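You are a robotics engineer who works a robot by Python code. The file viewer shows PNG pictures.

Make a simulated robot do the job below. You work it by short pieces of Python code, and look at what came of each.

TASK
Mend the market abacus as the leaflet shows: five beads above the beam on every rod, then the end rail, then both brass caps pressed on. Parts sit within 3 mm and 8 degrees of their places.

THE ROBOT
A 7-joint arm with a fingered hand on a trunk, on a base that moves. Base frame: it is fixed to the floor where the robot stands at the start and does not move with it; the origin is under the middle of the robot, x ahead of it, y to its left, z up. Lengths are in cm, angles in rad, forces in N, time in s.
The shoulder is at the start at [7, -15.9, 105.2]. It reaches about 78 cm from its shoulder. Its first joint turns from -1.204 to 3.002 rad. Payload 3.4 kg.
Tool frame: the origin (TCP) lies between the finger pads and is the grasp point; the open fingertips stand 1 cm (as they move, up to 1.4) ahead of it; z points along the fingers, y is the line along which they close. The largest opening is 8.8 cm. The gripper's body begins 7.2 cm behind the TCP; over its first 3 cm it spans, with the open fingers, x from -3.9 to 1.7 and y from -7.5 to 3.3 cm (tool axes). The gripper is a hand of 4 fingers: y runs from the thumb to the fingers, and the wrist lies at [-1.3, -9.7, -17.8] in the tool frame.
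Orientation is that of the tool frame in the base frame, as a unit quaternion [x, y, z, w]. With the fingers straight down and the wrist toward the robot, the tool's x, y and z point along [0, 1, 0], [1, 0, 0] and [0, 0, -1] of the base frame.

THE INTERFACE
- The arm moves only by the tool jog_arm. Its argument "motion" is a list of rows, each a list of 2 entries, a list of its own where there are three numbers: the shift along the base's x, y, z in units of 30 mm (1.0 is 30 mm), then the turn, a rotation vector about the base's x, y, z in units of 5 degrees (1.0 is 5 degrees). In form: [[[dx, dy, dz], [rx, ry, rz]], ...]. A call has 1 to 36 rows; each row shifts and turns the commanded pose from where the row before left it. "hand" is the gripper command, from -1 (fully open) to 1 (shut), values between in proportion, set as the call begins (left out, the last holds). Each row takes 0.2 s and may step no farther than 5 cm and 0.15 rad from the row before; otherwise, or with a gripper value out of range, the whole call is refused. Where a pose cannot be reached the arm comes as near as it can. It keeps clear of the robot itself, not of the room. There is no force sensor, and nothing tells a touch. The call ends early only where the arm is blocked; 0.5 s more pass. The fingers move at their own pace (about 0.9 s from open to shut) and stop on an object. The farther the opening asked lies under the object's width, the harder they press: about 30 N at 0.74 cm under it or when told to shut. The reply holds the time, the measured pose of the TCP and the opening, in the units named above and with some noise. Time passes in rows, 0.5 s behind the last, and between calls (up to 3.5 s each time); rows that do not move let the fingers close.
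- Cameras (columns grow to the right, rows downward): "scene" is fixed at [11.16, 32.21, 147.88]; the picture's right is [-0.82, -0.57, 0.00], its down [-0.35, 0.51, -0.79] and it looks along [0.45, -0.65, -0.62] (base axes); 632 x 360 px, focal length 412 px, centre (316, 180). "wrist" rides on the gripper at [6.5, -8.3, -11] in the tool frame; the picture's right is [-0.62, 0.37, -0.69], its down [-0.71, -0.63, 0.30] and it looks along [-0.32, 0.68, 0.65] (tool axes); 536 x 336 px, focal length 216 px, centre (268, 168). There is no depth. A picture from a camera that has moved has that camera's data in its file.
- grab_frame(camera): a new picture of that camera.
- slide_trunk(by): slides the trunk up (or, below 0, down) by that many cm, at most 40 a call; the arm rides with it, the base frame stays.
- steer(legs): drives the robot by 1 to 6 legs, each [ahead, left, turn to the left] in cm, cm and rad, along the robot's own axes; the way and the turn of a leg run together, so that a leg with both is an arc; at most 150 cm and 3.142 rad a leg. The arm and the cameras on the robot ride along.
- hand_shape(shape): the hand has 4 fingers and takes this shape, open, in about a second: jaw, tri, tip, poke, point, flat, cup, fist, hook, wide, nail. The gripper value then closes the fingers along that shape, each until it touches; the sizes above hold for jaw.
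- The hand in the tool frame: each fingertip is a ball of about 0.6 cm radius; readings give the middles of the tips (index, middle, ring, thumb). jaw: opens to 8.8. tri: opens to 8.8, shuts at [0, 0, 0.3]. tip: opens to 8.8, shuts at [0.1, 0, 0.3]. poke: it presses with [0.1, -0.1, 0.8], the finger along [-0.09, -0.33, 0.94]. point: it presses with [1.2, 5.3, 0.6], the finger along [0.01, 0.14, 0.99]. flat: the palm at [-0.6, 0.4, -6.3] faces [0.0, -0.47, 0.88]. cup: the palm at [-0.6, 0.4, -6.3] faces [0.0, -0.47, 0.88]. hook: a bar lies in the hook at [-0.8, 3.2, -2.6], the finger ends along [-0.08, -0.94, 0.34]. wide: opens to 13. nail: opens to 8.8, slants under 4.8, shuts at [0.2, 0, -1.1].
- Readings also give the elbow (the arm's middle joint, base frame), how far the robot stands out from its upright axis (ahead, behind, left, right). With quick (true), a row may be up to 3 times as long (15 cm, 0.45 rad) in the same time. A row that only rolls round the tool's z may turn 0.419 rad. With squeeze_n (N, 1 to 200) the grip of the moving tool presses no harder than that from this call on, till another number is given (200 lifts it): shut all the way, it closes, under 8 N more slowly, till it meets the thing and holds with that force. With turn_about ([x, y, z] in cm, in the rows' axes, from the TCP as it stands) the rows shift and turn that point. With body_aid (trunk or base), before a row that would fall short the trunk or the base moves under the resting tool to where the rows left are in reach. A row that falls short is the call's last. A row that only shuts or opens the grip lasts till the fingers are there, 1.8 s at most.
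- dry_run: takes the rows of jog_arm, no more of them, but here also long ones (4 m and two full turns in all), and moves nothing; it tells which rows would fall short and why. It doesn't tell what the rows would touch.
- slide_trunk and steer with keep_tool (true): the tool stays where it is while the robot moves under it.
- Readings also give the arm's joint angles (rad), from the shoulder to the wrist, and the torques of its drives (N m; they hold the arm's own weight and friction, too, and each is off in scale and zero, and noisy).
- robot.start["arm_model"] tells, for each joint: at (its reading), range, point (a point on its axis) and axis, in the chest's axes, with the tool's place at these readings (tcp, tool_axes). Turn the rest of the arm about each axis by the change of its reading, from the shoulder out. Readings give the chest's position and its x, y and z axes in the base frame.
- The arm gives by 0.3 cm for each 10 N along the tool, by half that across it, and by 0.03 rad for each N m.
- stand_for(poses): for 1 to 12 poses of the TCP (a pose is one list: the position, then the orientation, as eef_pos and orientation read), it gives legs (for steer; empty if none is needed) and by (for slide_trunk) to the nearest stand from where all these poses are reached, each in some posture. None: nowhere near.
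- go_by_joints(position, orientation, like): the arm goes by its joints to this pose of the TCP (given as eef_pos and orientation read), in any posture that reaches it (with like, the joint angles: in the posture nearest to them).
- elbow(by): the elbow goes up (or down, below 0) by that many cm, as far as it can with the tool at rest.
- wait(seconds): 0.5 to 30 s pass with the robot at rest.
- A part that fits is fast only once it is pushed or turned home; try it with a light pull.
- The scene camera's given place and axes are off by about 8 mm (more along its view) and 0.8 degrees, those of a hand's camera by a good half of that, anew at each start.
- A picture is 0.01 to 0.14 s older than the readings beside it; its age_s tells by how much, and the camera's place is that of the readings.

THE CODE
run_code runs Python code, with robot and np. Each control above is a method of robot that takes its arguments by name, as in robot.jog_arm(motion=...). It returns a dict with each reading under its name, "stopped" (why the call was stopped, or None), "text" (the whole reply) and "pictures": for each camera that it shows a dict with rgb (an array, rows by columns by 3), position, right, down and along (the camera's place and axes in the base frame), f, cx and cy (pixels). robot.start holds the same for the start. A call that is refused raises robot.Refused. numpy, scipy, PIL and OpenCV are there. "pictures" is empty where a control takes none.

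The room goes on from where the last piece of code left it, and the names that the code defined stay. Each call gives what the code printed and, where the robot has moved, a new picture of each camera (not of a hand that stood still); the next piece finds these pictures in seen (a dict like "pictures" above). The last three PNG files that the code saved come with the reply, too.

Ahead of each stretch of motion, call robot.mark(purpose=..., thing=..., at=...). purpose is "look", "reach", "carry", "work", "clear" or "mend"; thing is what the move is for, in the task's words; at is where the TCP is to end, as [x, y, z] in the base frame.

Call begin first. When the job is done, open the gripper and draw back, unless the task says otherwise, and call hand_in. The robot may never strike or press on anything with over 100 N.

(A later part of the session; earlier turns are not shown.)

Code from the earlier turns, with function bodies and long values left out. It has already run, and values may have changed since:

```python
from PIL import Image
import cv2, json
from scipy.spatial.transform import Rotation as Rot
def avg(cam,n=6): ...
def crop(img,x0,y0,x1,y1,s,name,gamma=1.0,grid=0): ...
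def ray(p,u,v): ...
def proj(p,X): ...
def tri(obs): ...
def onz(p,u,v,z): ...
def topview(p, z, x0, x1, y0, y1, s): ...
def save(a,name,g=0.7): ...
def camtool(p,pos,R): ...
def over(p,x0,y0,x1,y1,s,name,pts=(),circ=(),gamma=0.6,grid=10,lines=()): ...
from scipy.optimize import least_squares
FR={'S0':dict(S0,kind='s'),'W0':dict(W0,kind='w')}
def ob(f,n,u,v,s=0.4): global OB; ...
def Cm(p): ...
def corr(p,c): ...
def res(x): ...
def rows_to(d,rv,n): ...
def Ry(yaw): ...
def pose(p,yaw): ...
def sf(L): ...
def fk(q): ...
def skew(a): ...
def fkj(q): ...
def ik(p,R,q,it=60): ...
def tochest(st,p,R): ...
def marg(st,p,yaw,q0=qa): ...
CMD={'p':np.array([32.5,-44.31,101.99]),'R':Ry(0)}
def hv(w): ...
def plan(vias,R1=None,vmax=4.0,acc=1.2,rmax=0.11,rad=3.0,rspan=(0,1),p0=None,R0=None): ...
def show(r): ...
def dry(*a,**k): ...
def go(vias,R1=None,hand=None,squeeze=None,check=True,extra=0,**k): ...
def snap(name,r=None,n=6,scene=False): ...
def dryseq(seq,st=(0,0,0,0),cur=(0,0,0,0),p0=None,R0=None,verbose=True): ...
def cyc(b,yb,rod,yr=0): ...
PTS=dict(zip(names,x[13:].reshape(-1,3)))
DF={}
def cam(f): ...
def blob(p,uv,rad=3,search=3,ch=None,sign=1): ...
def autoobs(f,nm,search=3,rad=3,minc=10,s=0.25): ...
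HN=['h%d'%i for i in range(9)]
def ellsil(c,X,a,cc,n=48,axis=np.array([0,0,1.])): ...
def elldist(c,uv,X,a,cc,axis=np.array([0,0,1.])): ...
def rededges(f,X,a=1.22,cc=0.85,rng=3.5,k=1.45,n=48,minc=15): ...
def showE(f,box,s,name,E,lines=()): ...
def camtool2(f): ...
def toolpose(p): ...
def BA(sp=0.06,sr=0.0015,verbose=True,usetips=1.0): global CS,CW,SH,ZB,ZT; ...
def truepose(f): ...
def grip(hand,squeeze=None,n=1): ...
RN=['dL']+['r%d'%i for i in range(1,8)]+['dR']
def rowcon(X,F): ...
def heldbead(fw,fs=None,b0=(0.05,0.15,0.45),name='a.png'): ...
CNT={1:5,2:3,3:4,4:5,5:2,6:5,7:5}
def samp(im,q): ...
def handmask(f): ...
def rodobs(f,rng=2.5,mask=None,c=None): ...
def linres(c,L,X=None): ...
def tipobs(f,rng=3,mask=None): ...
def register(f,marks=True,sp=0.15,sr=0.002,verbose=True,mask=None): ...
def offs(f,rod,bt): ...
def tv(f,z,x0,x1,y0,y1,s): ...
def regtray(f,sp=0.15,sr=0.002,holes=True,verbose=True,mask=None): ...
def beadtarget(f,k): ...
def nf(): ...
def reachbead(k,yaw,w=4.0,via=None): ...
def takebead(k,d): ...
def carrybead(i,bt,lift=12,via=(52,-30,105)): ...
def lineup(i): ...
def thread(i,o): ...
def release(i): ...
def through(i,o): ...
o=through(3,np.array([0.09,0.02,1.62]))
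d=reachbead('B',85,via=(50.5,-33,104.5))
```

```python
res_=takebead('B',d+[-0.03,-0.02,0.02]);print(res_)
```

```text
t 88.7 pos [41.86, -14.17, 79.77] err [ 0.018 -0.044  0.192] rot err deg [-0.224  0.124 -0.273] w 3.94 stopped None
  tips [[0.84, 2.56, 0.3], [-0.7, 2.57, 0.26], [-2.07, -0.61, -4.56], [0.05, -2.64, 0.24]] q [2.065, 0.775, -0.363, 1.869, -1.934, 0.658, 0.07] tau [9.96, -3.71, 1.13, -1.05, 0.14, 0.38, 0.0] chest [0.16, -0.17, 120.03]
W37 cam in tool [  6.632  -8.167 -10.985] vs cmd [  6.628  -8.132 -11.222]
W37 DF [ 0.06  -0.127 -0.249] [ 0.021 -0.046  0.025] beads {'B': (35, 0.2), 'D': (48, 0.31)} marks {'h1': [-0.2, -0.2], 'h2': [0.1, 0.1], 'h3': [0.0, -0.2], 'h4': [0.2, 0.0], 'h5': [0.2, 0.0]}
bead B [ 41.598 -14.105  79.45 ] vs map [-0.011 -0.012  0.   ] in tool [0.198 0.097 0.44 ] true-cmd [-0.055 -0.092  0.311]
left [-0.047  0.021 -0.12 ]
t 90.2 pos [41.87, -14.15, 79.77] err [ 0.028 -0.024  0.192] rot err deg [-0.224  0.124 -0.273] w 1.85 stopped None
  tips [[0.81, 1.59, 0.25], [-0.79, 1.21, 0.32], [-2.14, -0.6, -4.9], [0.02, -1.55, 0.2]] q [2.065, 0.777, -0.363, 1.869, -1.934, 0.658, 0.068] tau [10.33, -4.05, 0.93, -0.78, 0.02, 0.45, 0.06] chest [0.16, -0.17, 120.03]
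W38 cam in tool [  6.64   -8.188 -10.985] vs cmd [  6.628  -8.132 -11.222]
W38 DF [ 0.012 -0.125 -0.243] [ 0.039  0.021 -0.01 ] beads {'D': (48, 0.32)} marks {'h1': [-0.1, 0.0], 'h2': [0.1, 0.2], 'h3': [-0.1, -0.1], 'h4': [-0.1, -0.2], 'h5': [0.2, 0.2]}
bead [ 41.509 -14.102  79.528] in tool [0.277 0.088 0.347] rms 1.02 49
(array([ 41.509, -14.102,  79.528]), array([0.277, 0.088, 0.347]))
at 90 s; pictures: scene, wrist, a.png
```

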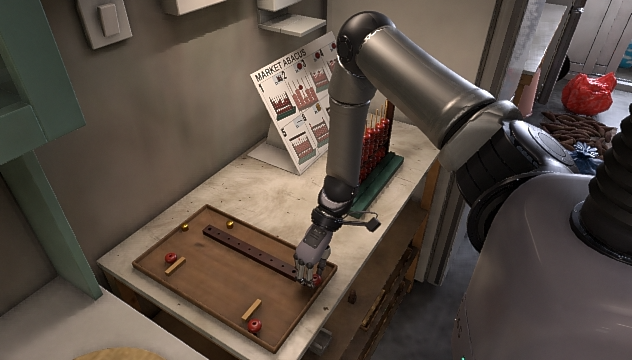

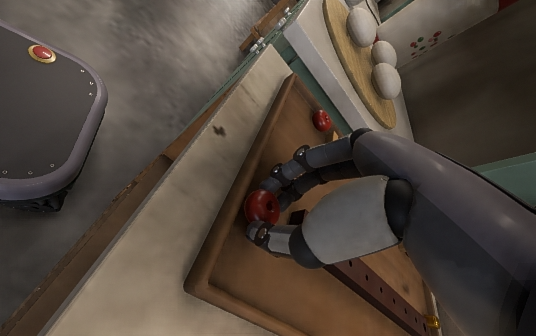

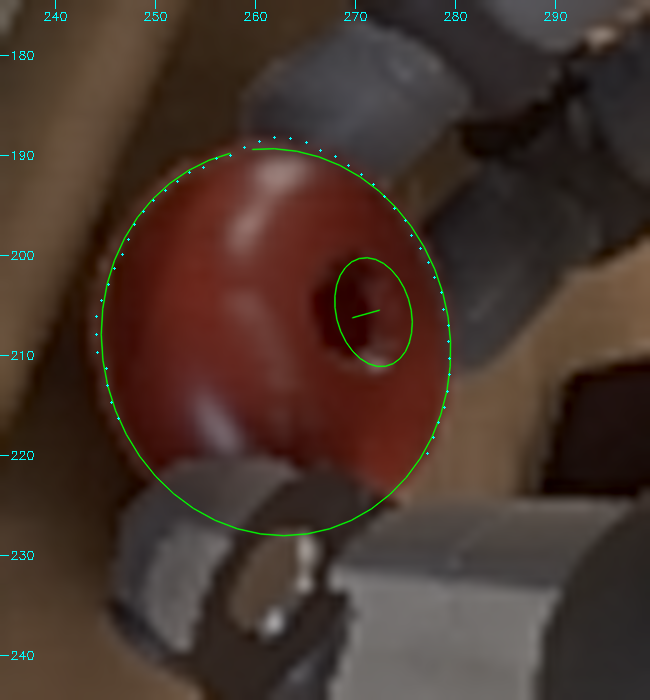

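```python
ZG=0.38;OFFA=np.array([-0.13,-0.05,0.12])
o=carrybead(5,(0.26,0.12,0.38),lift=13,via=(50.5,-31,105.5));print(o)
```

```text
23 rows: every row is in reach
t 95.4 pos [49.67, -53.9, 101.2] err [-0.148 -0.12   0.284] rot err deg [-0.081 -0.081 -0.162] w 1.74 stopped None
  tips [[0.67, 1.55, 0.36], [-0.81, 1.18, 0.31], [-2.09, -0.31, -5.56], [-0.09, -1.55, 0.2]] q [2.532, 0.937, -1.388, 1.154, -1.85, 1.002, 1.443] tau [4.72, -12.65, -0.73, -3.53, 0.48, 0.07, -0.02] chest [0.17, -0.25, 119.99]
W39 cam in tool [  6.691  -8.373 -11.061] vs cmd [  6.61   -8.518 -11.324]
W39 DF [-0.017 -0.049  0.046] [ 0.18   0.071 -0.127] lines {'dL': (4, 0.07), 'r1': (5, 0.07), 'r2': (5, -0.03), 'r3': (5, -0.05), 'r4': (5, -0.01), 'r5': (8, -0.01), 'dR': (5, 0.45)}
  tips {'r1': [0.2, -0.5], 'r2': [0.2, -0.2], 'r3': [0.1, -0.1], 'r4': [-0.1, 0.0], 'dR': [-0.7, -0.1]} marks {'t6': [0.0, 0.2], 't7': [-0.4, -0.0], 't8': [0.0, 0.1], 't9': [-0.1, -0.3], 't14': [0.2, -0.2], 't15': [-0.1, 0.2]}
bead [ 49.636 -53.576 100.852] in tool [0.282 0.052 0.3  ] rms 0.44 48
bead [ 49.641 -53.579 100.848] in tool [0.279 0.057 0.304] rms 0.74 48
true-cmd [-0.234 -0.077  0.237] offset mono [-0.172 -0.006  1.896] stereo [-0.167 -0.008  1.892]
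offset by grip height [-0.107 -0.055  1.816]
[-0.137 -0.032  1.854]
at 95 s; pictures: scene, wrist, a.png, b.png
```

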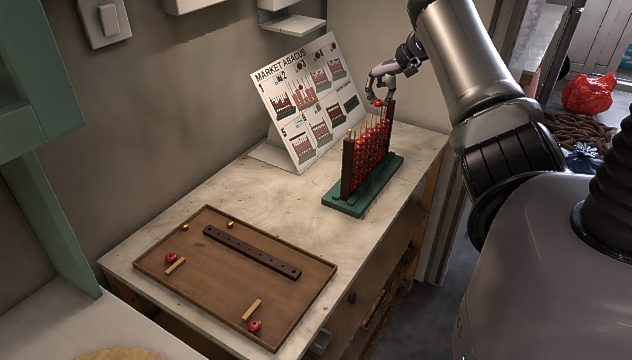

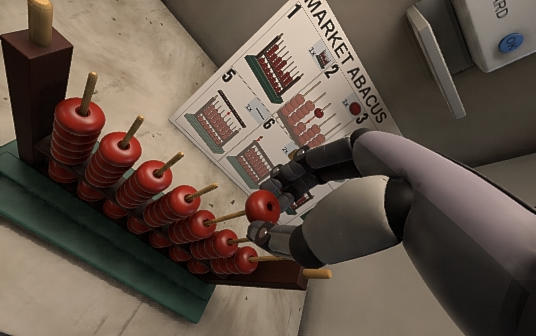

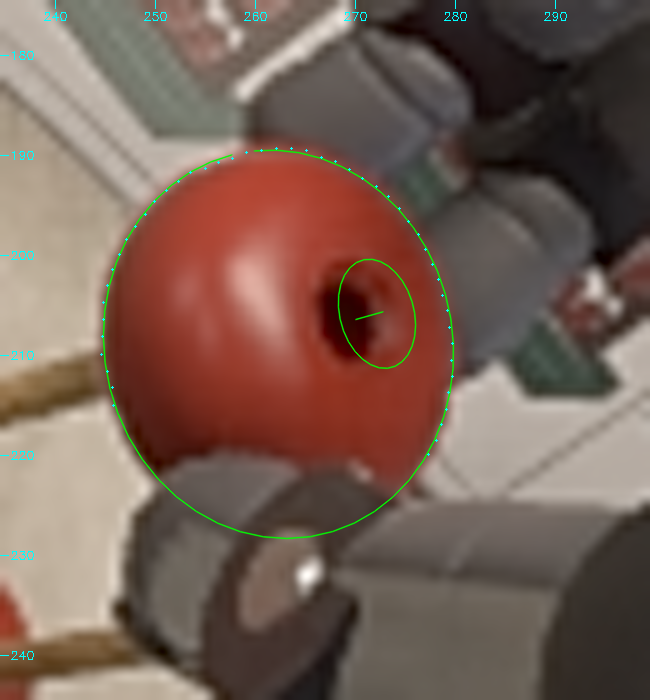

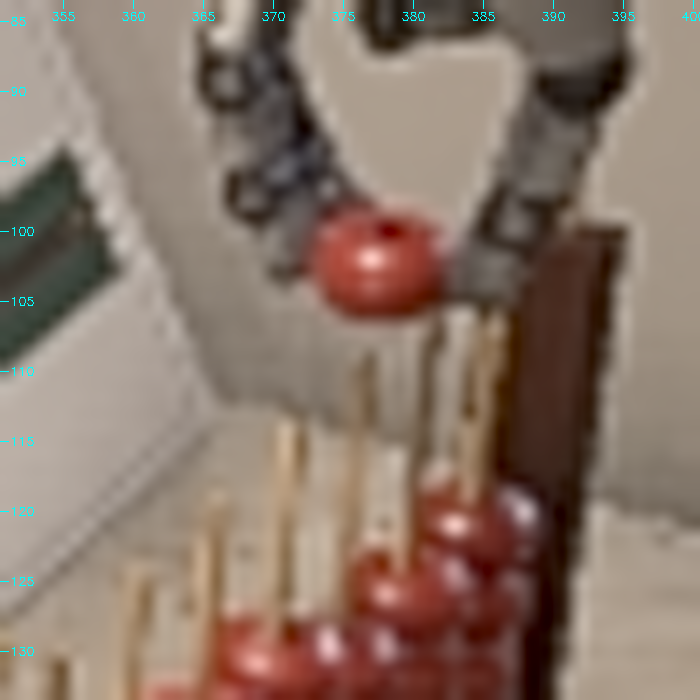

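```python
BT0=(0.27,0.07,0.33)
o=through(5,np.array([-0.12,-0.02,1.86]))
```

```text
t 97.3 pos [49.82, -53.9, 98.04] err [-0.118 -0.14   0.234] rot err deg [-0.081 -0.081 -0.162] w 1.74 stopped None
  tips [[0.67, 1.55, 0.36], [-0.81, 1.18, 0.31], [-2.09, -0.31, -5.56], [-0.09, -1.55, 0.2]] q [2.494, 0.997, -1.314, 1.14, -1.834, 0.949, 1.398] tau [4.29, -11.96, -0.8, -3.94, 0.33, 0.25, 0.08] chest [0.17, -0.25, 119.99]
W40 cam in tool [  6.581  -8.223 -10.971] vs cmd [  6.48   -8.338 -11.184]
W40 DF [-0.165 -0.081 -0.024] [ 0.128 -0.103 -0.045] lines {'r3': (5, 0.17), 'r4': (5, 0.02), 'dR': (5, -0.04)}
  tips {'r1': [-0.6, -0.3], 'r2': [-0.2, -0.7], 'r3': [0.1, -0.5], 'r4': [-0.0, -0.2], 'dR': [-1.8, 0.0]} marks {'t7': [-0.1, 0.1], 't8': [0.2, 0.3], 't9': [-0.0, -0.2], 't14': [0.1, -0.1], 't15': [0.0, 0.1]}
bead [ 49.808 -53.512  97.57 ] in tool [0.297 0.018 0.263] rms 0.77 48
bead-tip [ 0.001  0.059 -1.386]
at 97 s; pictures: scene, wrist, a.png
```

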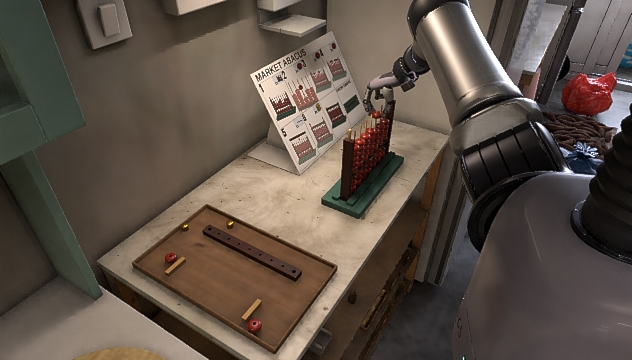

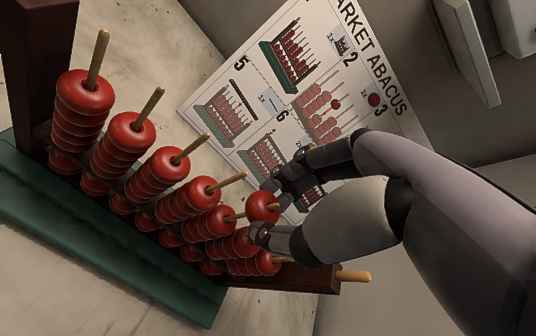

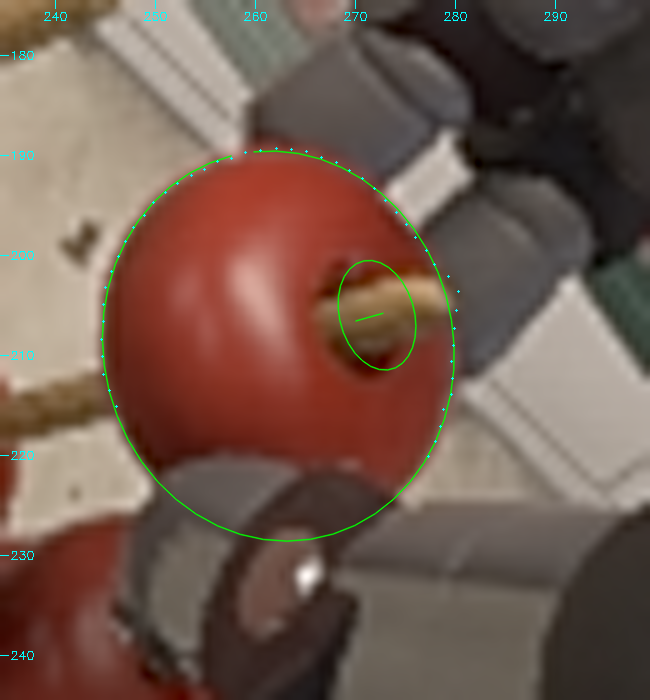

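```python
release(5);print(CNT)
crop(FR['W31']['rgb'],120,120,270,245,7,'b.png',0.55,5)
crop(FR['W6']['rgb'],0,5,110,100,10,'c.png',0.6,5);
```

```text
t 98.8 pos [49.82, -53.93, 98.06] err [-0.118 -0.17   0.254] rot err deg [-0.081 -0.081 -0.162] w 3.95 stopped None
  tips [[0.83, 2.58, 0.4], [-0.73, 2.6, 0.33], [-2.09, -0.57, -4.71], [-0.08, -2.68, 0.24]] q [2.492, 0.998, -1.314, 1.138, -1.834, 0.951, 1.4] tau [4.9, -12.55, -0.8, -3.69, 0.45, 0.13, 0.02] chest [0.17, -0.25, 119.99]
W41 cam in tool [  6.581  -8.223 -10.971] vs cmd [  6.45   -8.338 -11.204]
{1: 5, 2: 5, 3: 5, 4: 5, 5: 5, 6: 5, 7: 5}
at 99 s; pictures: scene, wrist, a.png, b.png, c.png
```

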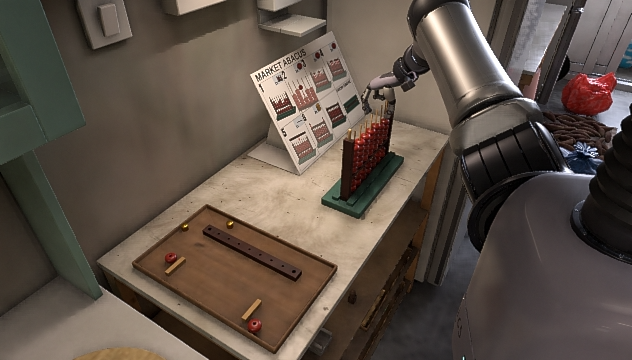

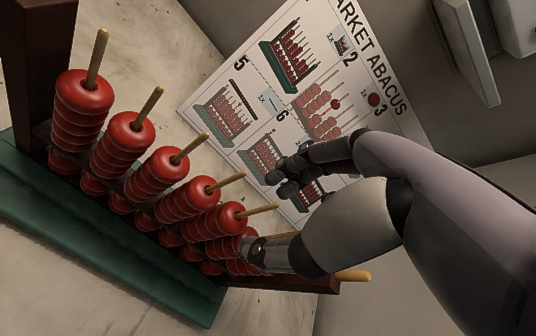

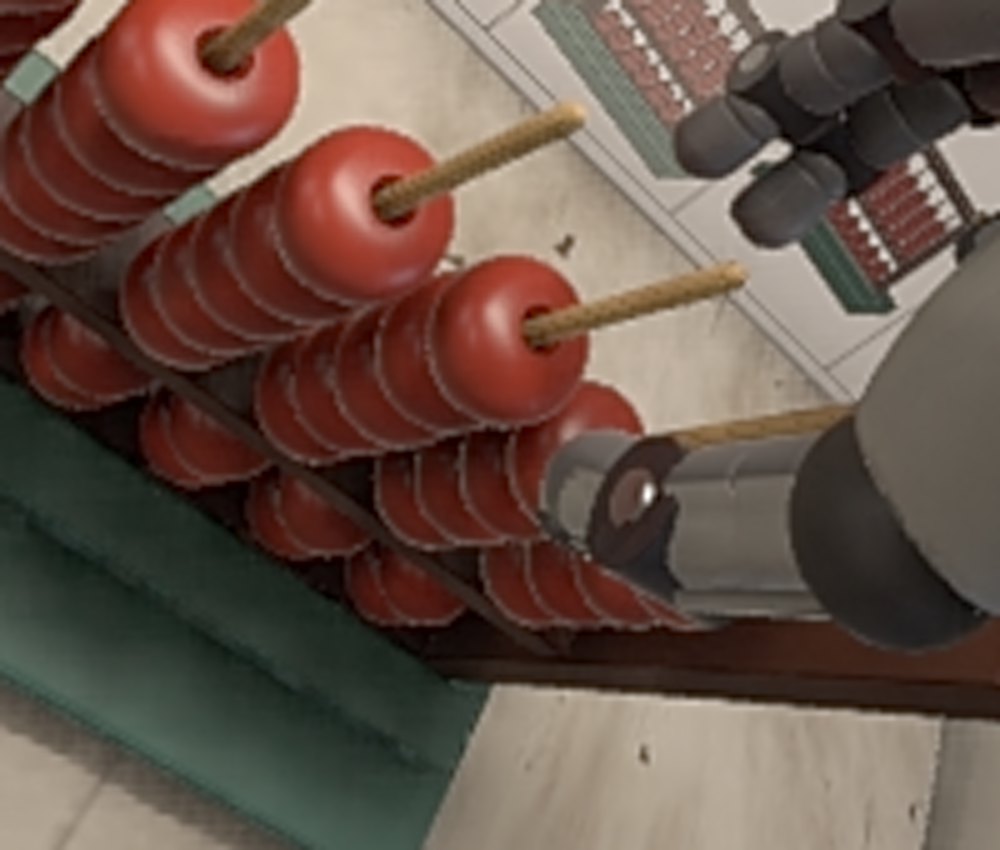

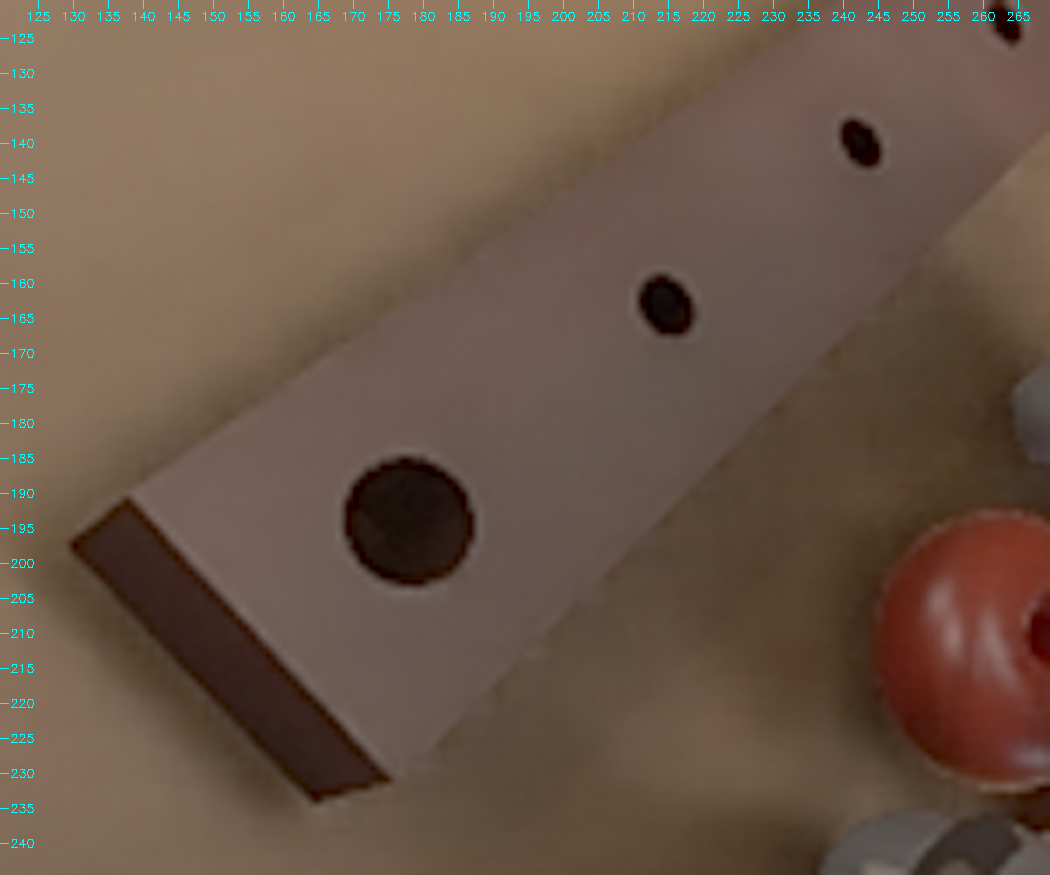

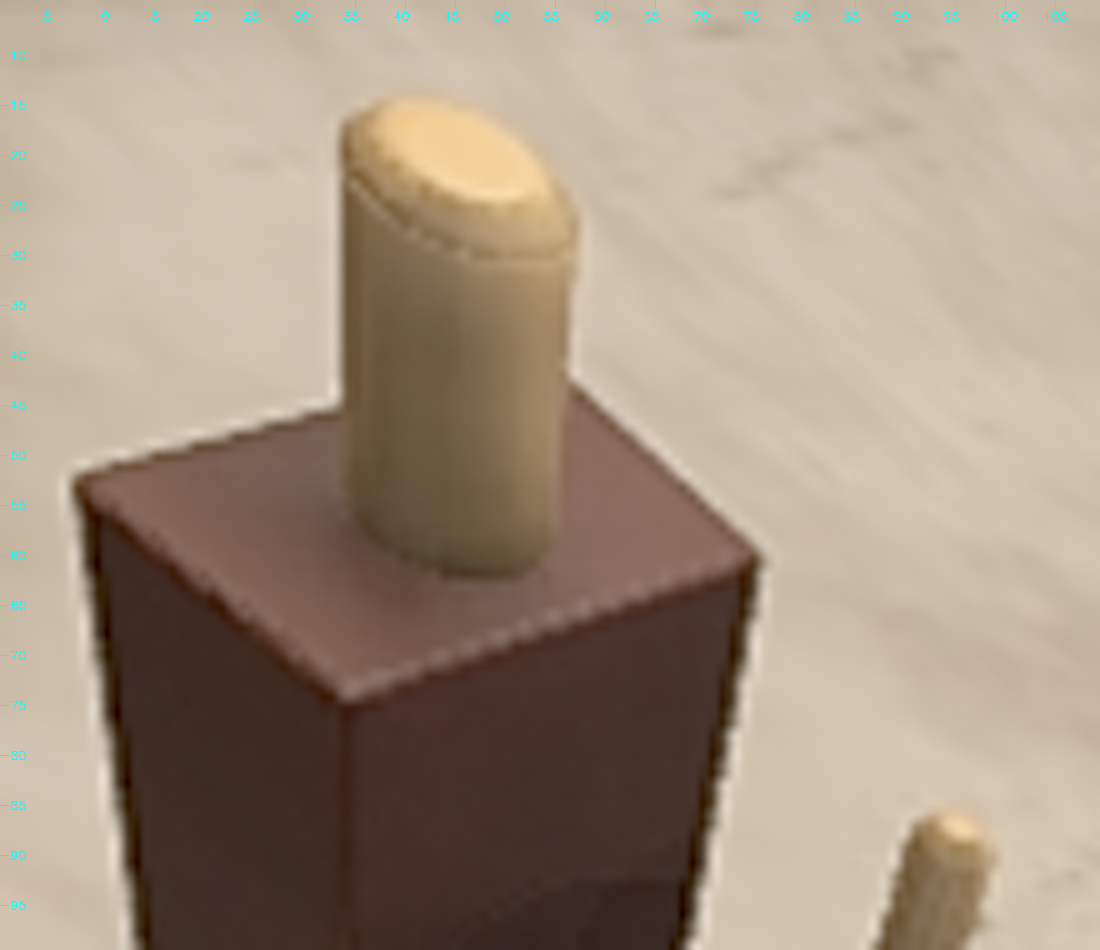

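```python
c=cam('W31');zr=PTS['h8'][2]
A=onz(c,138,190.7,zr);B=onz(c,175.5,231,zr);print('rail top corners',A,B,'width',np.linalg.norm(A-B),'end from h8',np.linalg.norm((A+B)/2-PTS['h8']))
def zon(c,uv,xy):
    o,d=ray(c,*uv);t=(np.array(xy)-o[:2])@d[:2]/(d[:2]@d[:2]);return o+t*d
print('bottom',zon(c,(129.5,197.2),A[:2]),zon(c,(164.5,234.2),B[:2]))
print('big hole',np.linalg.norm(onz(c,168.7,194,zr)-onz(c,187.2,194,zr)),np.linalg.norm(onz(c,178,184.8,zr)-onz(c,178,203.2,zr)),'small',np.linalg.norm(onz(c,210.8,162.5,zr)-onz(c,218.5,164,zr)))
c=cam('W6');
for z in (97.9,98.1,98.3):
    P_=[onz(c,*q,z) for q in [(7,52.5),(34.2,74.3),(76,60)]];print(z,P_,(P_[0]+P_[2])/2-PTS['dL'],np.linalg.norm(P_[0]-P_[1]),np.linalg.norm(P_[1]-P_[2]))
print('pin width',np.linalg.norm(onz(c,34,40,99.5)-onz(c,56.3,40,99.5)))
a=zon(c,(45,40),PTS['dL'][:2]);e=np.cross(a-c['position'],[0,0,1]);e/=np.linalg.norm(e);print(proj(c,a+0.4*e),proj(c,a-0.4*e))
# caps
ims=[]
CAP={'n':np.array([67.3,-15.9,79.1]),'f':np.array([75.4,-9.5,79.1])}
rowsI=[]
for k in 'nf':
    row=[]
    for f in ['S0','W1','W11','W14','W30','W31','W36','W37']:
        c=cam(f);uv=proj(c,CAP[k]);u,v=int(uv[0]),int(uv[1])
        im=np.pad(FR[f]['rgb'],((400,400),(400,400),(0,0)));a=crop(im,u+400-14,v+400-14,u+400+14,v+400+14,7,'t.png',0.6)
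        cv2.putText(a,'%s %d %d'%(f,u-14,v-14),(2,12),0,0.4,(0,255,255),1);row.append(a)
    rowsI.append(np.hstack(row))
Image.fromarray(np.vstack(rowsI)).save('a.png')
import os;os.remove('t.png')
```

```text
rail top corners [ 44.895 -11.878  80.042] [ 44.995 -14.219  80.042] width 2.3431199457773224 end from h8 1.1914571876275917
bottom [ 44.895 -11.871  78.78 ] [ 44.993 -14.223  78.767]
big hole 0.8766540617219527 0.8848803893403514 small 0.4947802909915283
97.9 [array([ 47.958, -38.199,  97.9  ]), array([ 48.041, -39.495,  97.9  ]), array([ 50.354, -39.391,  97.9  ])] [ 0.041  0.025 -2.665] 1.298196504122809 2.3148616260764894
98.1 [array([ 47.869, -38.322,  98.1  ]), array([ 47.951, -39.599,  98.1  ]), array([ 50.231, -39.496,  98.1  ])] [-0.065 -0.09  -2.465] 1.2797829209709513 2.2820276930767993
98.3 [array([ 47.78 , -38.444,  98.3  ]), array([ 47.861, -39.703,  98.3  ]), array([ 50.108, -39.602,  98.3  ])] [-0.171 -0.204 -2.265] 1.2613693378190936 2.249193760077116
pin width 0.8663758886297989
[56.155 43.554] [33.229 36.25 ]
at 99 s; pictures: a.png
```

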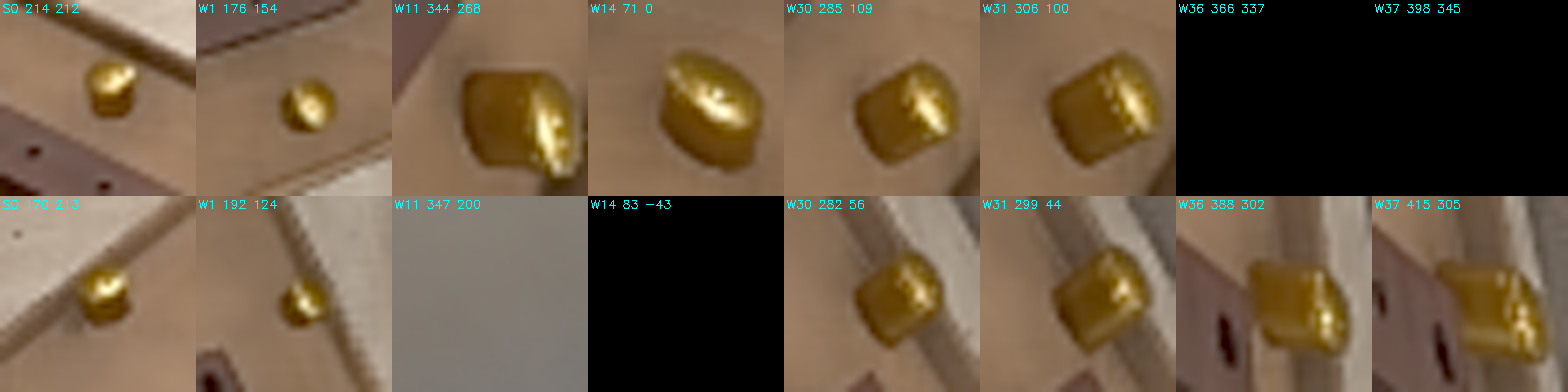

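```python
hd=PTS['h0']-PTS['h8'];yawR=np.degrees(np.arctan2(hd[1],hd[0]))+90
ad=PTS['dL']-PTS['dR'];yawA=np.degrees(np.arctan2(-ad[0],ad[1]));print(yawR,yawA,PTS['h4'])
gR=np.r_[PTS['h4'][:2],79.82];p=CMD['p'].copy();h=gR+[0.1,0.05,3.3]
V=[np.r_[p[:2],104.5],(52,-33,104.5),h+[0,-1.5,7],h];k_=dict(R1=Ry(yawR),rad=[3,10,6],rspan=(0.15,0.92))
print(dryseq([(V[0],0),(V[1],25),(V[2],85),(gR,yawR),(gR+[0,0,12],yawR),((54,-26,105),50),((49.7,-50.6,104),yawA),((49.7,-50.6,98.9),yawA)]))
if dry(V,**k_):
    robot.mark(purpose='reach',thing='end rail',at=[float(a) for a in gR])
    go(V,hand=hv(4.0),**k_);f=nf();snap(f,scene=True);regtray(f)
    pt,Rt=truepose(f);print(pt,pt-CMD['p'],np.degrees(Rot.from_matrix(Rt@CMD['R'].T).as_rotvec()),Rt.T@(PTS['h4']-pt))
    over(cam(f),60,0,420,336,3,'a.png',pts=[PTS[n] for n in HN],gamma=0.6)
```

```text
92.35396328725443 2.685071728097528 [ 57.896 -12.5    80.042]
every row is in reach
22 rows: every row is in reach
t 103.7 pos [57.96, -12.45, 83.31] err [-0.036  0.     0.19 ] rot err deg [-0.117  0.112 -0.177] w 3.96 stopped None
  tips [[0.83, 2.58, 0.4], [-0.73, 2.6, 0.33], [-2.09, -0.57, -4.71], [-0.08, -2.68, 0.24]] q [1.798, 0.522, -0.333, 1.147, -2.131, 1.082, 0.667] tau [14.99, -1.72, 0.24, -3.16, 0.38, 0.3, -0.01] chest [0.25, -0.21, 119.9]
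W42 cam in tool [  6.608  -8.197 -11.041] vs cmd [  6.646  -8.154 -11.26 ]
W42 DF [-0.099 -0.032 -0.045] [-0.001 -0.018  0.056] beads {'D': (48, 0.28)} marks {'h0': [0.2, 0.2], 'h1': [-0.2, 0.0], 'h4': [-0.0, -0.2], 'h5': [-0.0, -0.1], 'h6': [0.1, -0.1], 'h7': [0.3, 0.1], 'h8': [-0.1, 0.1]}
[ 57.95  -12.481  83.236] [-0.046 -0.031  0.116] [ 0.004  0.048 -0.083] [ 0.052 -0.017  3.194]
at 104 s; pictures: scene, wrist, a.png
```

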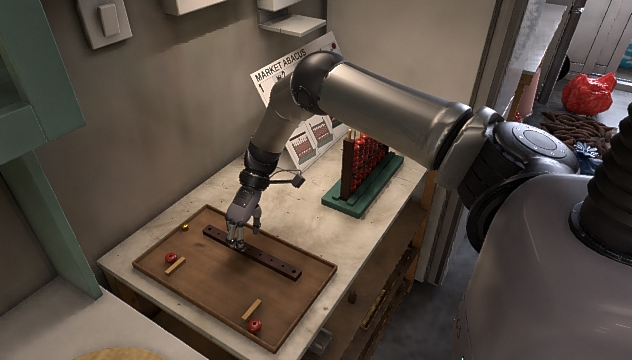

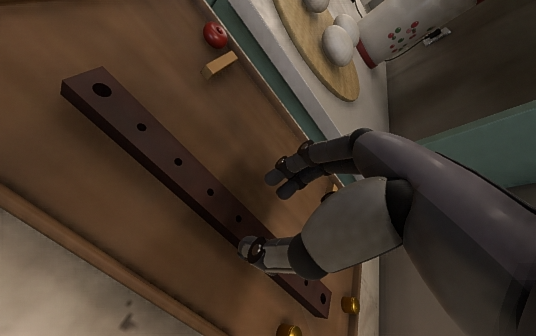

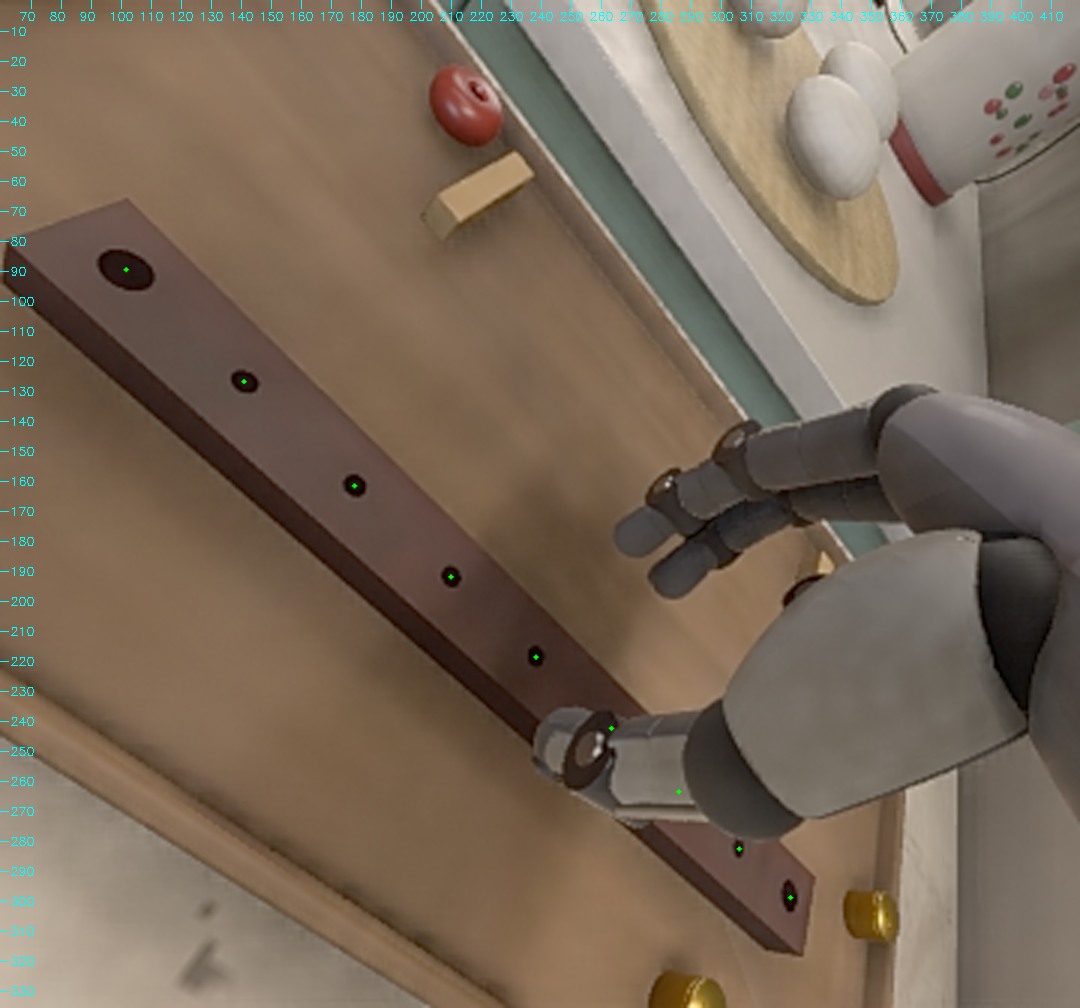

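```python
d=gR-pt+[0,0,-0.02];go([CMD['p']+d],vmax=2,acc=0.8);f=nf();snap(f);regtray(f)
pt,Rt=truepose(f);b=Rt.T@(PTS['h4']-pt);print(pt,'h4 in tool',b)
if abs(b[0])<0.25 and abs(b[1])<0.25 and -0.38<b[2]<-0.03:
    grip(1,15);f2=nf();snap(f2,scene=True);DF[f2]=DF[f]
    over(cam(f2),90,20,400,336,3,'a.png',pts=[PTS[n] for n in HN],gamma=0.6)
```

```text
t 105.0 pos [57.93, -12.54, 79.86] err [-0.011 -0.071  0.176] rot err deg [-0.117  0.112 -0.177] w 3.96 stopped None
  tips [[0.83, 2.58, 0.4], [-0.73, 2.6, 0.33], [-2.09, -0.57, -4.71], [-0.08, -2.68, 0.24]] q [1.662, 0.531, -0.283, 1.038, -2.094, 1.08, 0.658] tau [14.95, -0.27, 0.37, -3.23, 0.36, 0.35, 0.0] chest [0.25, -0.21, 119.9]
W43 cam in tool [  6.591  -8.018 -11.051] vs cmd [  6.607  -8.046 -11.256]
W43 DF [-0.165 -0.009 -0.131] [ 0.029 -0.041  0.067] beads {'D': (29, 0.31)} marks {'h0': [0.7, 0.3], 'h1': [-0.3, -0.0], 'h4': [-0.2, -0.3], 'h5': [-0.1, -0.0], 'h6': [0.2, -0.0], 'h7': [0.4, 0.0], 'h8': [-0.1, 0.1]}
[ 57.905 -12.504  79.803] h4 in tool [ 0.009  0.004 -0.239]
t 106.5 pos [57.93, -12.55, 79.82] err [-0.011 -0.081  0.136] rot err deg [-0.117  0.112 -0.177] w 1.89 stopped None
  tips [[0.67, 1.37, 0.31], [-0.77, 1.55, 0.28], [-2.08, -0.65, -4.9], [-0.03, -1.66, 0.16]] q [1.662, 0.531, -0.283, 1.038, -2.094, 1.08, 0.658] tau [15.41, -0.8, 0.07, -2.92, 0.32, 0.45, 0.03] chest [0.26, -0.21, 119.9]
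W44 cam in tool [  6.591  -8.008 -11.061] vs cmd [  6.607  -8.046 -11.226]
at 107 s; pictures: scene, wrist, a.png
```

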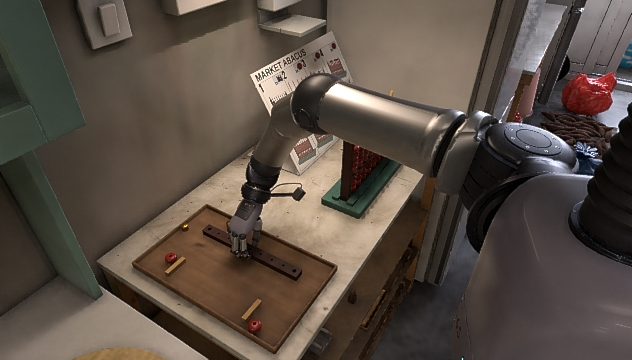

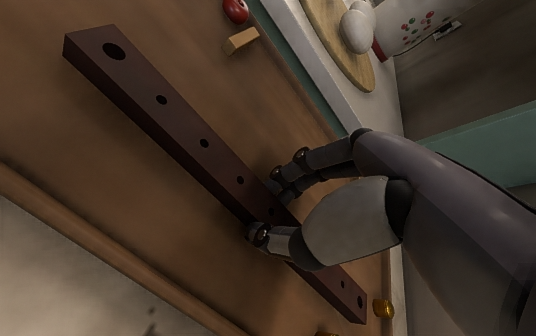

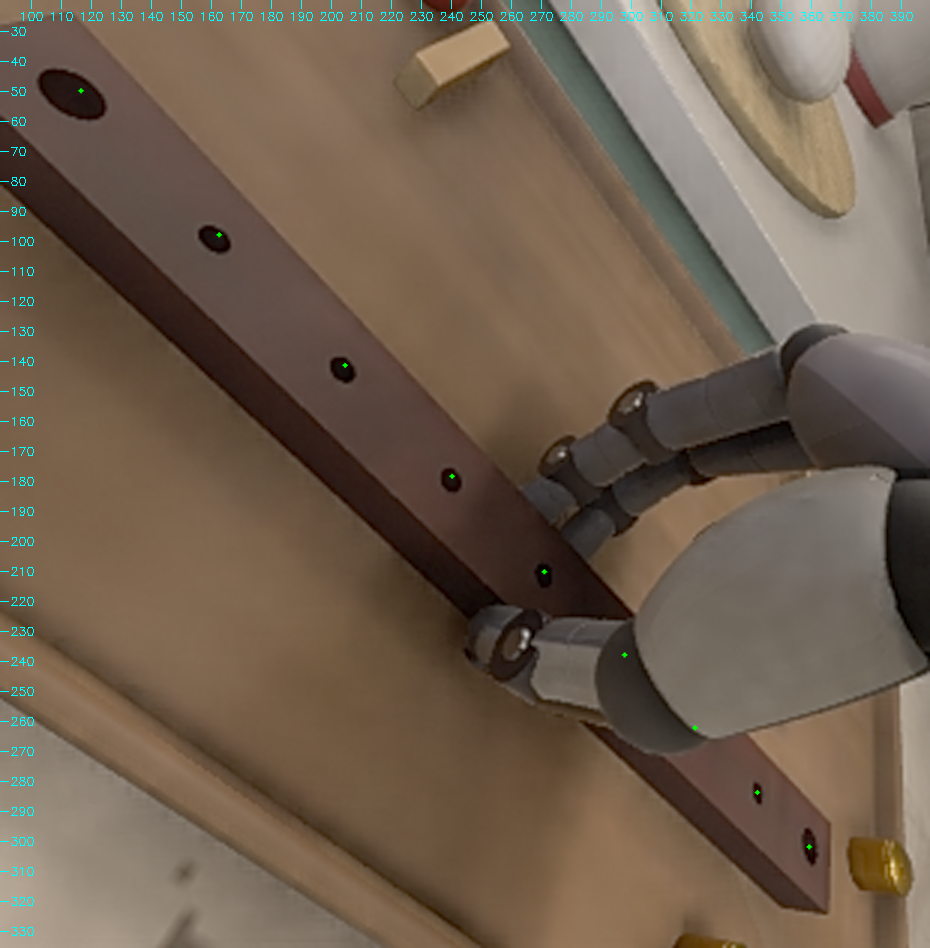

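```python
HS=np.array([-11.771,-8.983,-5.989,-2.994,0,2.994,5.989,8.983,11.771]);RW,RTk,RL=1.172,1.27,12.96
def railmodel():
    """edge samples (point, tangent, weight) in the rail frame: x along, y across, z down, origin = top of middle hole"""
    S=[]
    for i,x_ in enumerate(HS):
        r_=0.44 if i in(0,8) else 0.245;n=20 if i in(0,8) else 10
        for t in np.arange(n)*2*np.pi/n: S.append(((x_+r_*np.cos(t),r_*np.sin(t),0),(-np.sin(t),np.cos(t),0),'h%d'%i))
    for x_ in np.arange(-12.5,12.6,0.5):
        S+=[((x_,RW,0),(1,0,0),'far'),((x_,-RW,0),(1,0,0),'near'),((x_,-RW,RTk),(1,0,0),'low')]
    for y_ in np.linspace(-0.9,0.9,5): S+=[((RL,y_,0),(0,1,0),'endL'),((-RL,y_,0),(0,1,0),'endR')]
    for z_ in np.linspace(0.25,1.0,3): S+=[((RL,-RW,z_),(0,0,1),'endL'),((-RL,-RW,z_),(0,0,1),'endR')]
    return np.array([s[0] for s in S],float),np.array([s[1] for s in S],float),np.array([s[2] for s in S])
RM=railmodel()
def railmask():
    m=np.zeros((336,536),np.uint8)
    cv2.fillPoly(m,[np.array([(241,238),(244,217),(274,216),(290,222),(298,222),(282,206),(262,186),(258,178),(275,158),(298,142),(350,126),(375,126),(536,195),(536,336),(436,336),(402,250),(330,268),(312,274),(290,266),(262,256)])],1)
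    return m
def edgesearch(im,uv,nr,rng,thr=5):
    s=np.arange(-rng-1,rng+1.01,0.1);tn=np.stack([nr[:,1],-nr[:,0]],1)
    q=uv[:,None,None,:]+s[None,:,None,None]*nr[:,None,None,:]+np.array([-.5,0,.5])[None,None,:,None]*tn[:,None,None,:]
    pr=samp(im,q).mean(2);g=np.linalg.norm(pr[:,14:]-pr[:,:-14],axis=2);sg=(s[14:]+s[:-14])/2
    from scipy.ndimage import gaussian_filter1d
    g=gaussian_filter1d(g,2.5,axis=1);i=g.argmax(1);ok=(g.max(1)>thr)&(i>0)&(i<g.shape[1]-1)
    return uv+sg[i][:,None]*nr,ok
def railfit(f,x0,rngs=(4,2.5,1.5,1.2),name=None,mask=None):
    """x: rail origin in the tool frame and its turn there"""
    c=cam(f);pt,Rt=truepose(f);im=np.asarray(FR[f]['rgb'],float);m=railmask() if mask is None else mask;x=np.array(x0,float)
    Wd=lambda x,P_:pt+(P_@Rot.from_rotvec(x[3:]).as_matrix().T+x[:3])@Rt.T
    # first the hole centres
    for it in range(2):
        H={}
        for i in range(9):
            X=Wd(x,np.array([HS[i],0,0]));uv=proj(c,X);z=(X-c['position'])@c['along']
            if not(8<uv[0]<527 and 8<uv[1]<327) or m[int(uv[1]),int(uv[0])]: continue
            b=blob(FR[f],uv,int(np.clip(round((0.8 if i in(0,8) else 0.5)*c['f']/z+0.5),3,16)),int(rngs[0]+2) if it==0 else 1)
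            if b is not None and b[1]>6: H[i]=b[0]
        xi=x.copy()
        x=least_squares(lambda x:np.r_[np.concatenate([(proj(c,Wd(x,np.array([HS[i],0,0])))-uv)/0.4 for i,uv in H.items()]),(x[:3]-xi[:3])/0.3,(x[3:]-xi[3:])/0.05],x,loss='soft_l1').x
    for rng in rngs[1:]:
        uv=proj(c,Wd(x,RM[0]));t=proj(c,Wd(x,RM[0]+0.01*RM[1]))-uv;t/=np.linalg.norm(t,axis=1)[:,None];nr=np.stack([-t[:,1],t[:,0]],1)
        ins=(uv[:,0]>3)&(uv[:,0]<532)&(uv[:,1]>3)&(uv[:,1]<332);ins&=m[np.clip(uv[:,1],0,335).astype(int),np.clip(uv[:,0],0,535).astype(int)]==0
        E,ok=edgesearch(im,uv,nr,rng);ok&=ins
        fn=lambda x:((proj(c,Wd(x,RM[0][ok]))-E[ok])*nr[ok]).sum(1)/0.3
        s=least_squares(fn,x,loss='cauchy');x=s.x
    sd=np.sqrt(np.diag(np.linalg.inv(s.jac.T@s.jac)))
    print(f,'rail in tool',x[:3],'deg',np.degrees(x[3:]),'sd',sd[:3],np.degrees(sd[3:]),'n',ok.sum(),{k:round(float(np.median(s.fun[RM[2][ok]==k])*0.3),2) for k in np.unique(RM[2][ok])})
    if name:
        Ls=[Wd(x,np.array(q,float)) for q in ([(RL,RW,0),(-RL,RW,0),(-RL,-RW,0),(RL,-RW,0),(RL,RW,0)],[(RL,-RW,0),(RL,-RW,RTk),(-RL,-RW,RTk),(-RL,-RW,0)])]
        showE(f,(40,0,400,336),3,name,[E[ok]],Ls)
    return x,(lambda P_:Wd(x,np.array(P_,float)))
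x43,w=railfit('W43',[0,0,-0.24,0,0,0]);print(w([HS[0],0,0])-PTS['h0'],w([HS[8],0,0])-PTS['h8'])
x42,w=railfit('W42',[0,0,3.2,0,0,0]);print(w([HS[0],0,0])-PTS['h0'],w([HS[8],0,0])-PTS['h8'])
xr,w=railfit('W44',[0,0,-0.24,0,0,0],name='a.png');print(w([HS[0],0,0])-PTS['h0'],w([HS[8],0,0])-PTS['h8'])
```

```text
W43 rail in tool [-0.004  0.004 -0.227] deg [-1.289  0.121 -0.214] sd [0.007 0.005 0.006] [0.195 0.045 0.038] n 190 {np.str_('endL'): -0.19, np.str_('endR'): 0.22, np.str_('far'): -0.02, np.str_('h0'): -0.08, np.str_('h1'): 0.06, np.str_('h4'): 0.25, np.str_('h5'): 0.19, np.str_('h6'): 0.25, np.str_('h7'): 0.38, np.str_('h8'): 0.04, np.str_('low'): 0.92, np.str_('near'): 0.01}
[ 0.012  0.007 -0.037] [ 0.013 -0.004  0.013]
W42 rail in tool [ 0.036 -0.015  3.21 ] deg [-1.392  0.138 -0.198] sd [0.007 0.005 0.007] [0.272 0.056 0.036] n 231 {np.str_('endL'): -0.12, np.str_('endR'): 0.02, np.str_('far'): -0.08, np.str_('h0'): -0.11, np.str_('h1'): -0.04, np.str_('h2'): 0.56, np.str_('h4'): 0.21, np.str_('h5'): 0.18, np.str_('h6'): 0.25, np.str_('h7'): 0.25, np.str_('h8'): -0.01, np.str_('low'): 0.93, np.str_('near'): 0.09}
[ 0.014  0.028 -0.055] [ 0.016 -0.02   0.021]
W44 rail in tool [-0.022 -0.087 -0.287] deg [-0.52   0.085 -0.709] sd [0.007 0.005 0.006] [0.194 0.046 0.038] n 191 {np.str_('endL'): -0.23, np.str_('endR'): 0.13, np.str_('far'): -0.06, np.str_('h0'): -0.11, np.str_('h1'): 0.06, np.str_('h4'): 0.35, np.str_('h5'): 0.21, np.str_('h6'): 0.31, np.str_('h7'): 0.35, np.str_('h8'): -0.02, np.str_('low'): 0.84, np.str_('near'): 0.01}
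[ 0.03   0.012 -0.003] [ 0.04  -0.199  0.032]
at 107 s; pictures: a.png
```

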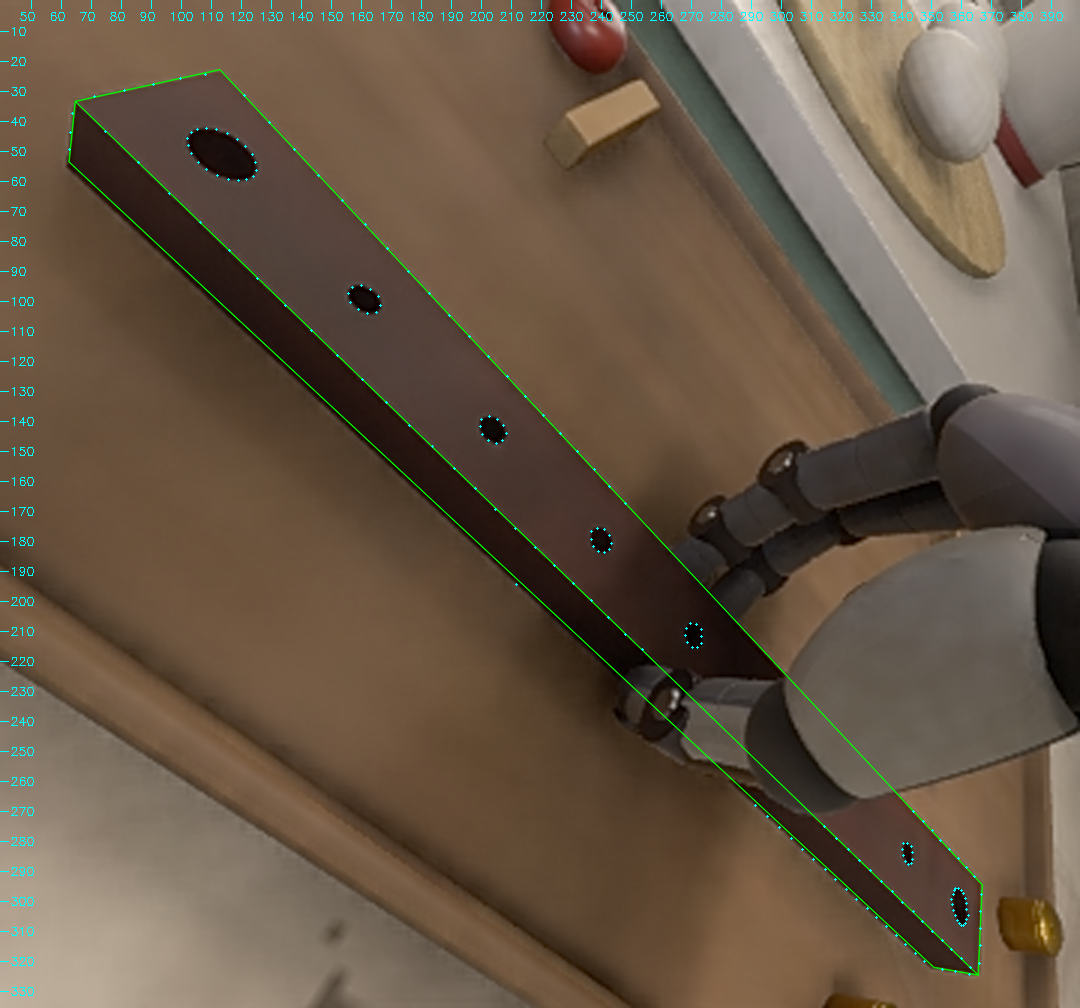

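```python
for RTk in (1.35,1.4):
    RM=railmodel();print(RTk);railfit('W43',[0,0,-0.24,0,0,0]);railfit('W42',[0,0,3.2,0,0,0])
RTk=1.38;RM=railmodel();xr,w=railfit('W44',[0,0,-0.24,0,0,0])
cen=(PTS['dL']+PTS['dR'])/2
Rg=Ry(yawA)@Rot.from_rotvec([0,0,-xr[5]]).as_matrix()
h=cen+[0,0,RTk+1.0]-Rg@xr[:3]-np.array([-0.15,-0.08,0.15]);p=CMD['p'].copy();print(h)
V=[p+[0,0,13],(55,-23,105.5),np.r_[h[:2],105.0],h];k_=dict(R1=Rg,rad=[8,8,2.0],rspan=(0.12,0.8),vmax=3.2,acc=0.8,rmax=0.1)
rows,_,_=plan(V,**k_)
# clearance of the rail's underside over the pins along the way
pp=CMD['p'].copy();RR=CMD['R'].copy();worst=9
for row in rows:
    pp=pp+3*np.array(row[0]);RR=Rot.from_rotvec(np.radians(5*np.array(row[1]))).as_matrix()@RR
    S_=pp+np.array([[x_,0,1.1] for x_ in np.linspace(-13,13,27)])@RR.T
    for T in [PTS[n] for n in RN]:
        near=np.linalg.norm(S_[:,:2]-T[:2],axis=1)<4
        if near.any(): worst=min(worst,(S_[near,2]-T[2]).min())
print('least clearance',worst)
if worst>0.5 and dry(V,**k_):
    robot.mark(purpose='carry',thing='end rail',at=[float(cen[0]),float(cen[1]),99.1])
    go(V,**k_);f=nf();snap(f,scene=True)
```

```text
1.35
W43 rail in tool [-0.01  -0.005 -0.233] deg [-0.897  0.164 -0.244] sd [0.006 0.005 0.005] [0.207 0.041 0.034] n 214 {np.str_('endL'): -0.2, np.str_('endR'): 0.1, np.str_('far'): -0.19, np.str_('h0'): -0.05, np.str_('h1'): 0.01, np.str_('h4'): 0.2, np.str_('h5'): 0.24, np.str_('h6'): 0.2, np.str_('h7'): 0.39, np.str_('h8'): 0.04, np.str_('low'): 0.51, np.str_('near'): 0.0}
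W42 rail in tool [ 0.029 -0.024  3.205] deg [-0.621  0.188 -0.223] sd [0.008 0.005 0.008] [0.301 0.063 0.038] n 235 {np.str_('endL'): -0.06, np.str_('endR'): 0.03, np.str_('far'): -0.31, np.str_('h0'): -0.02, np.str_('h1'): -0.09, np.str_('h2'): 1.09, np.str_('h4'): 0.2, np.str_('h5'): 0.25, np.str_('h6'): 0.26, np.str_('h7'): 0.24, np.str_('h8'): 0.0, np.str_('low'): 0.28, np.str_('near'): 0.1}
1.4
W43 rail in tool [-0.01  -0.001 -0.232] deg [-1.068  0.158 -0.255] sd [0.006 0.004 0.005] [0.166 0.04  0.032] n 214 {np.str_('endL'): -0.21, np.str_('endR'): 0.21, np.str_('far'): -0.09, np.str_('h0'): -0.0, np.str_('h1'): 0.04, np.str_('h4'): 0.25, np.str_('h5'): 0.17, np.str_('h6'): 0.23, np.str_('h7'): 0.38, np.str_('h8'): -0.0, np.str_('low'): 0.1, np.str_('near'): 0.0}
W42 rail in tool [ 0.033 -0.017  3.208] deg [-1.141  0.158 -0.222] sd [0.007 0.005 0.008] [0.208 0.058 0.035] n 235 {np.str_('endL'): -0.05, np.str_('endR'): 0.05, np.str_('far'): -0.2, np.str_('h0'): -0.1, np.str_('h1'): -0.0, np.str_('h2'): 0.54, np.str_('h4'): 0.2, np.str_('h5'): 0.2, np.str_('h6'): 0.25, np.str_('h7'): 0.25, np.str_('h8'): 0.0, np.str_('low'): 0.1, np.str_('near'): 0.09}
W44 rail in tool [-0.03  -0.095 -0.293] deg [-0.142  0.132 -0.758] sd [0.007 0.004 0.005] [0.181 0.042 0.033] n 214 {np.str_('endL'): -0.1, np.str_('endR'): 0.05, np.str_('far'): -0.11, np.str_('h0'): -0.1, np.str_('h1'): 0.0, np.str_('h4'): 0.3, np.str_('h5'): 0.2, np.str_('h6'): 0.25, np.str_('h7'): 0.3, np.str_('h8'): -0.01, np.str_('low'): 0.2, np.str_('near'): 0.0}
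[ 49.91  -50.465 102.501]
least clearance 0.8360850237960591
27 rows: every row is in reach
t 112.8 pos [49.81, -50.47, 102.74] err [-0.1   -0.005  0.239] rot err deg [-0.162 -0.003 -0.145] w 1.77 stopped None
  tips [[0.67, 1.37, 0.31], [-0.7, 1.4, 0.32], [-2.16, -0.32, -5.55], [-0.03, -1.66, 0.16]] q [2.613, 0.812, -1.375, 1.333, -1.885, 0.949, 1.384] tau [5.28, -12.93, -0.73, -3.81, 0.46, 0.17, 0.08] chest [0.07, -0.24, 120.09]
W45 cam in tool [  6.642  -8.367 -11.028] vs cmd [  6.693  -8.45  -11.249]
at 113 s; pictures: scene, wrist
```

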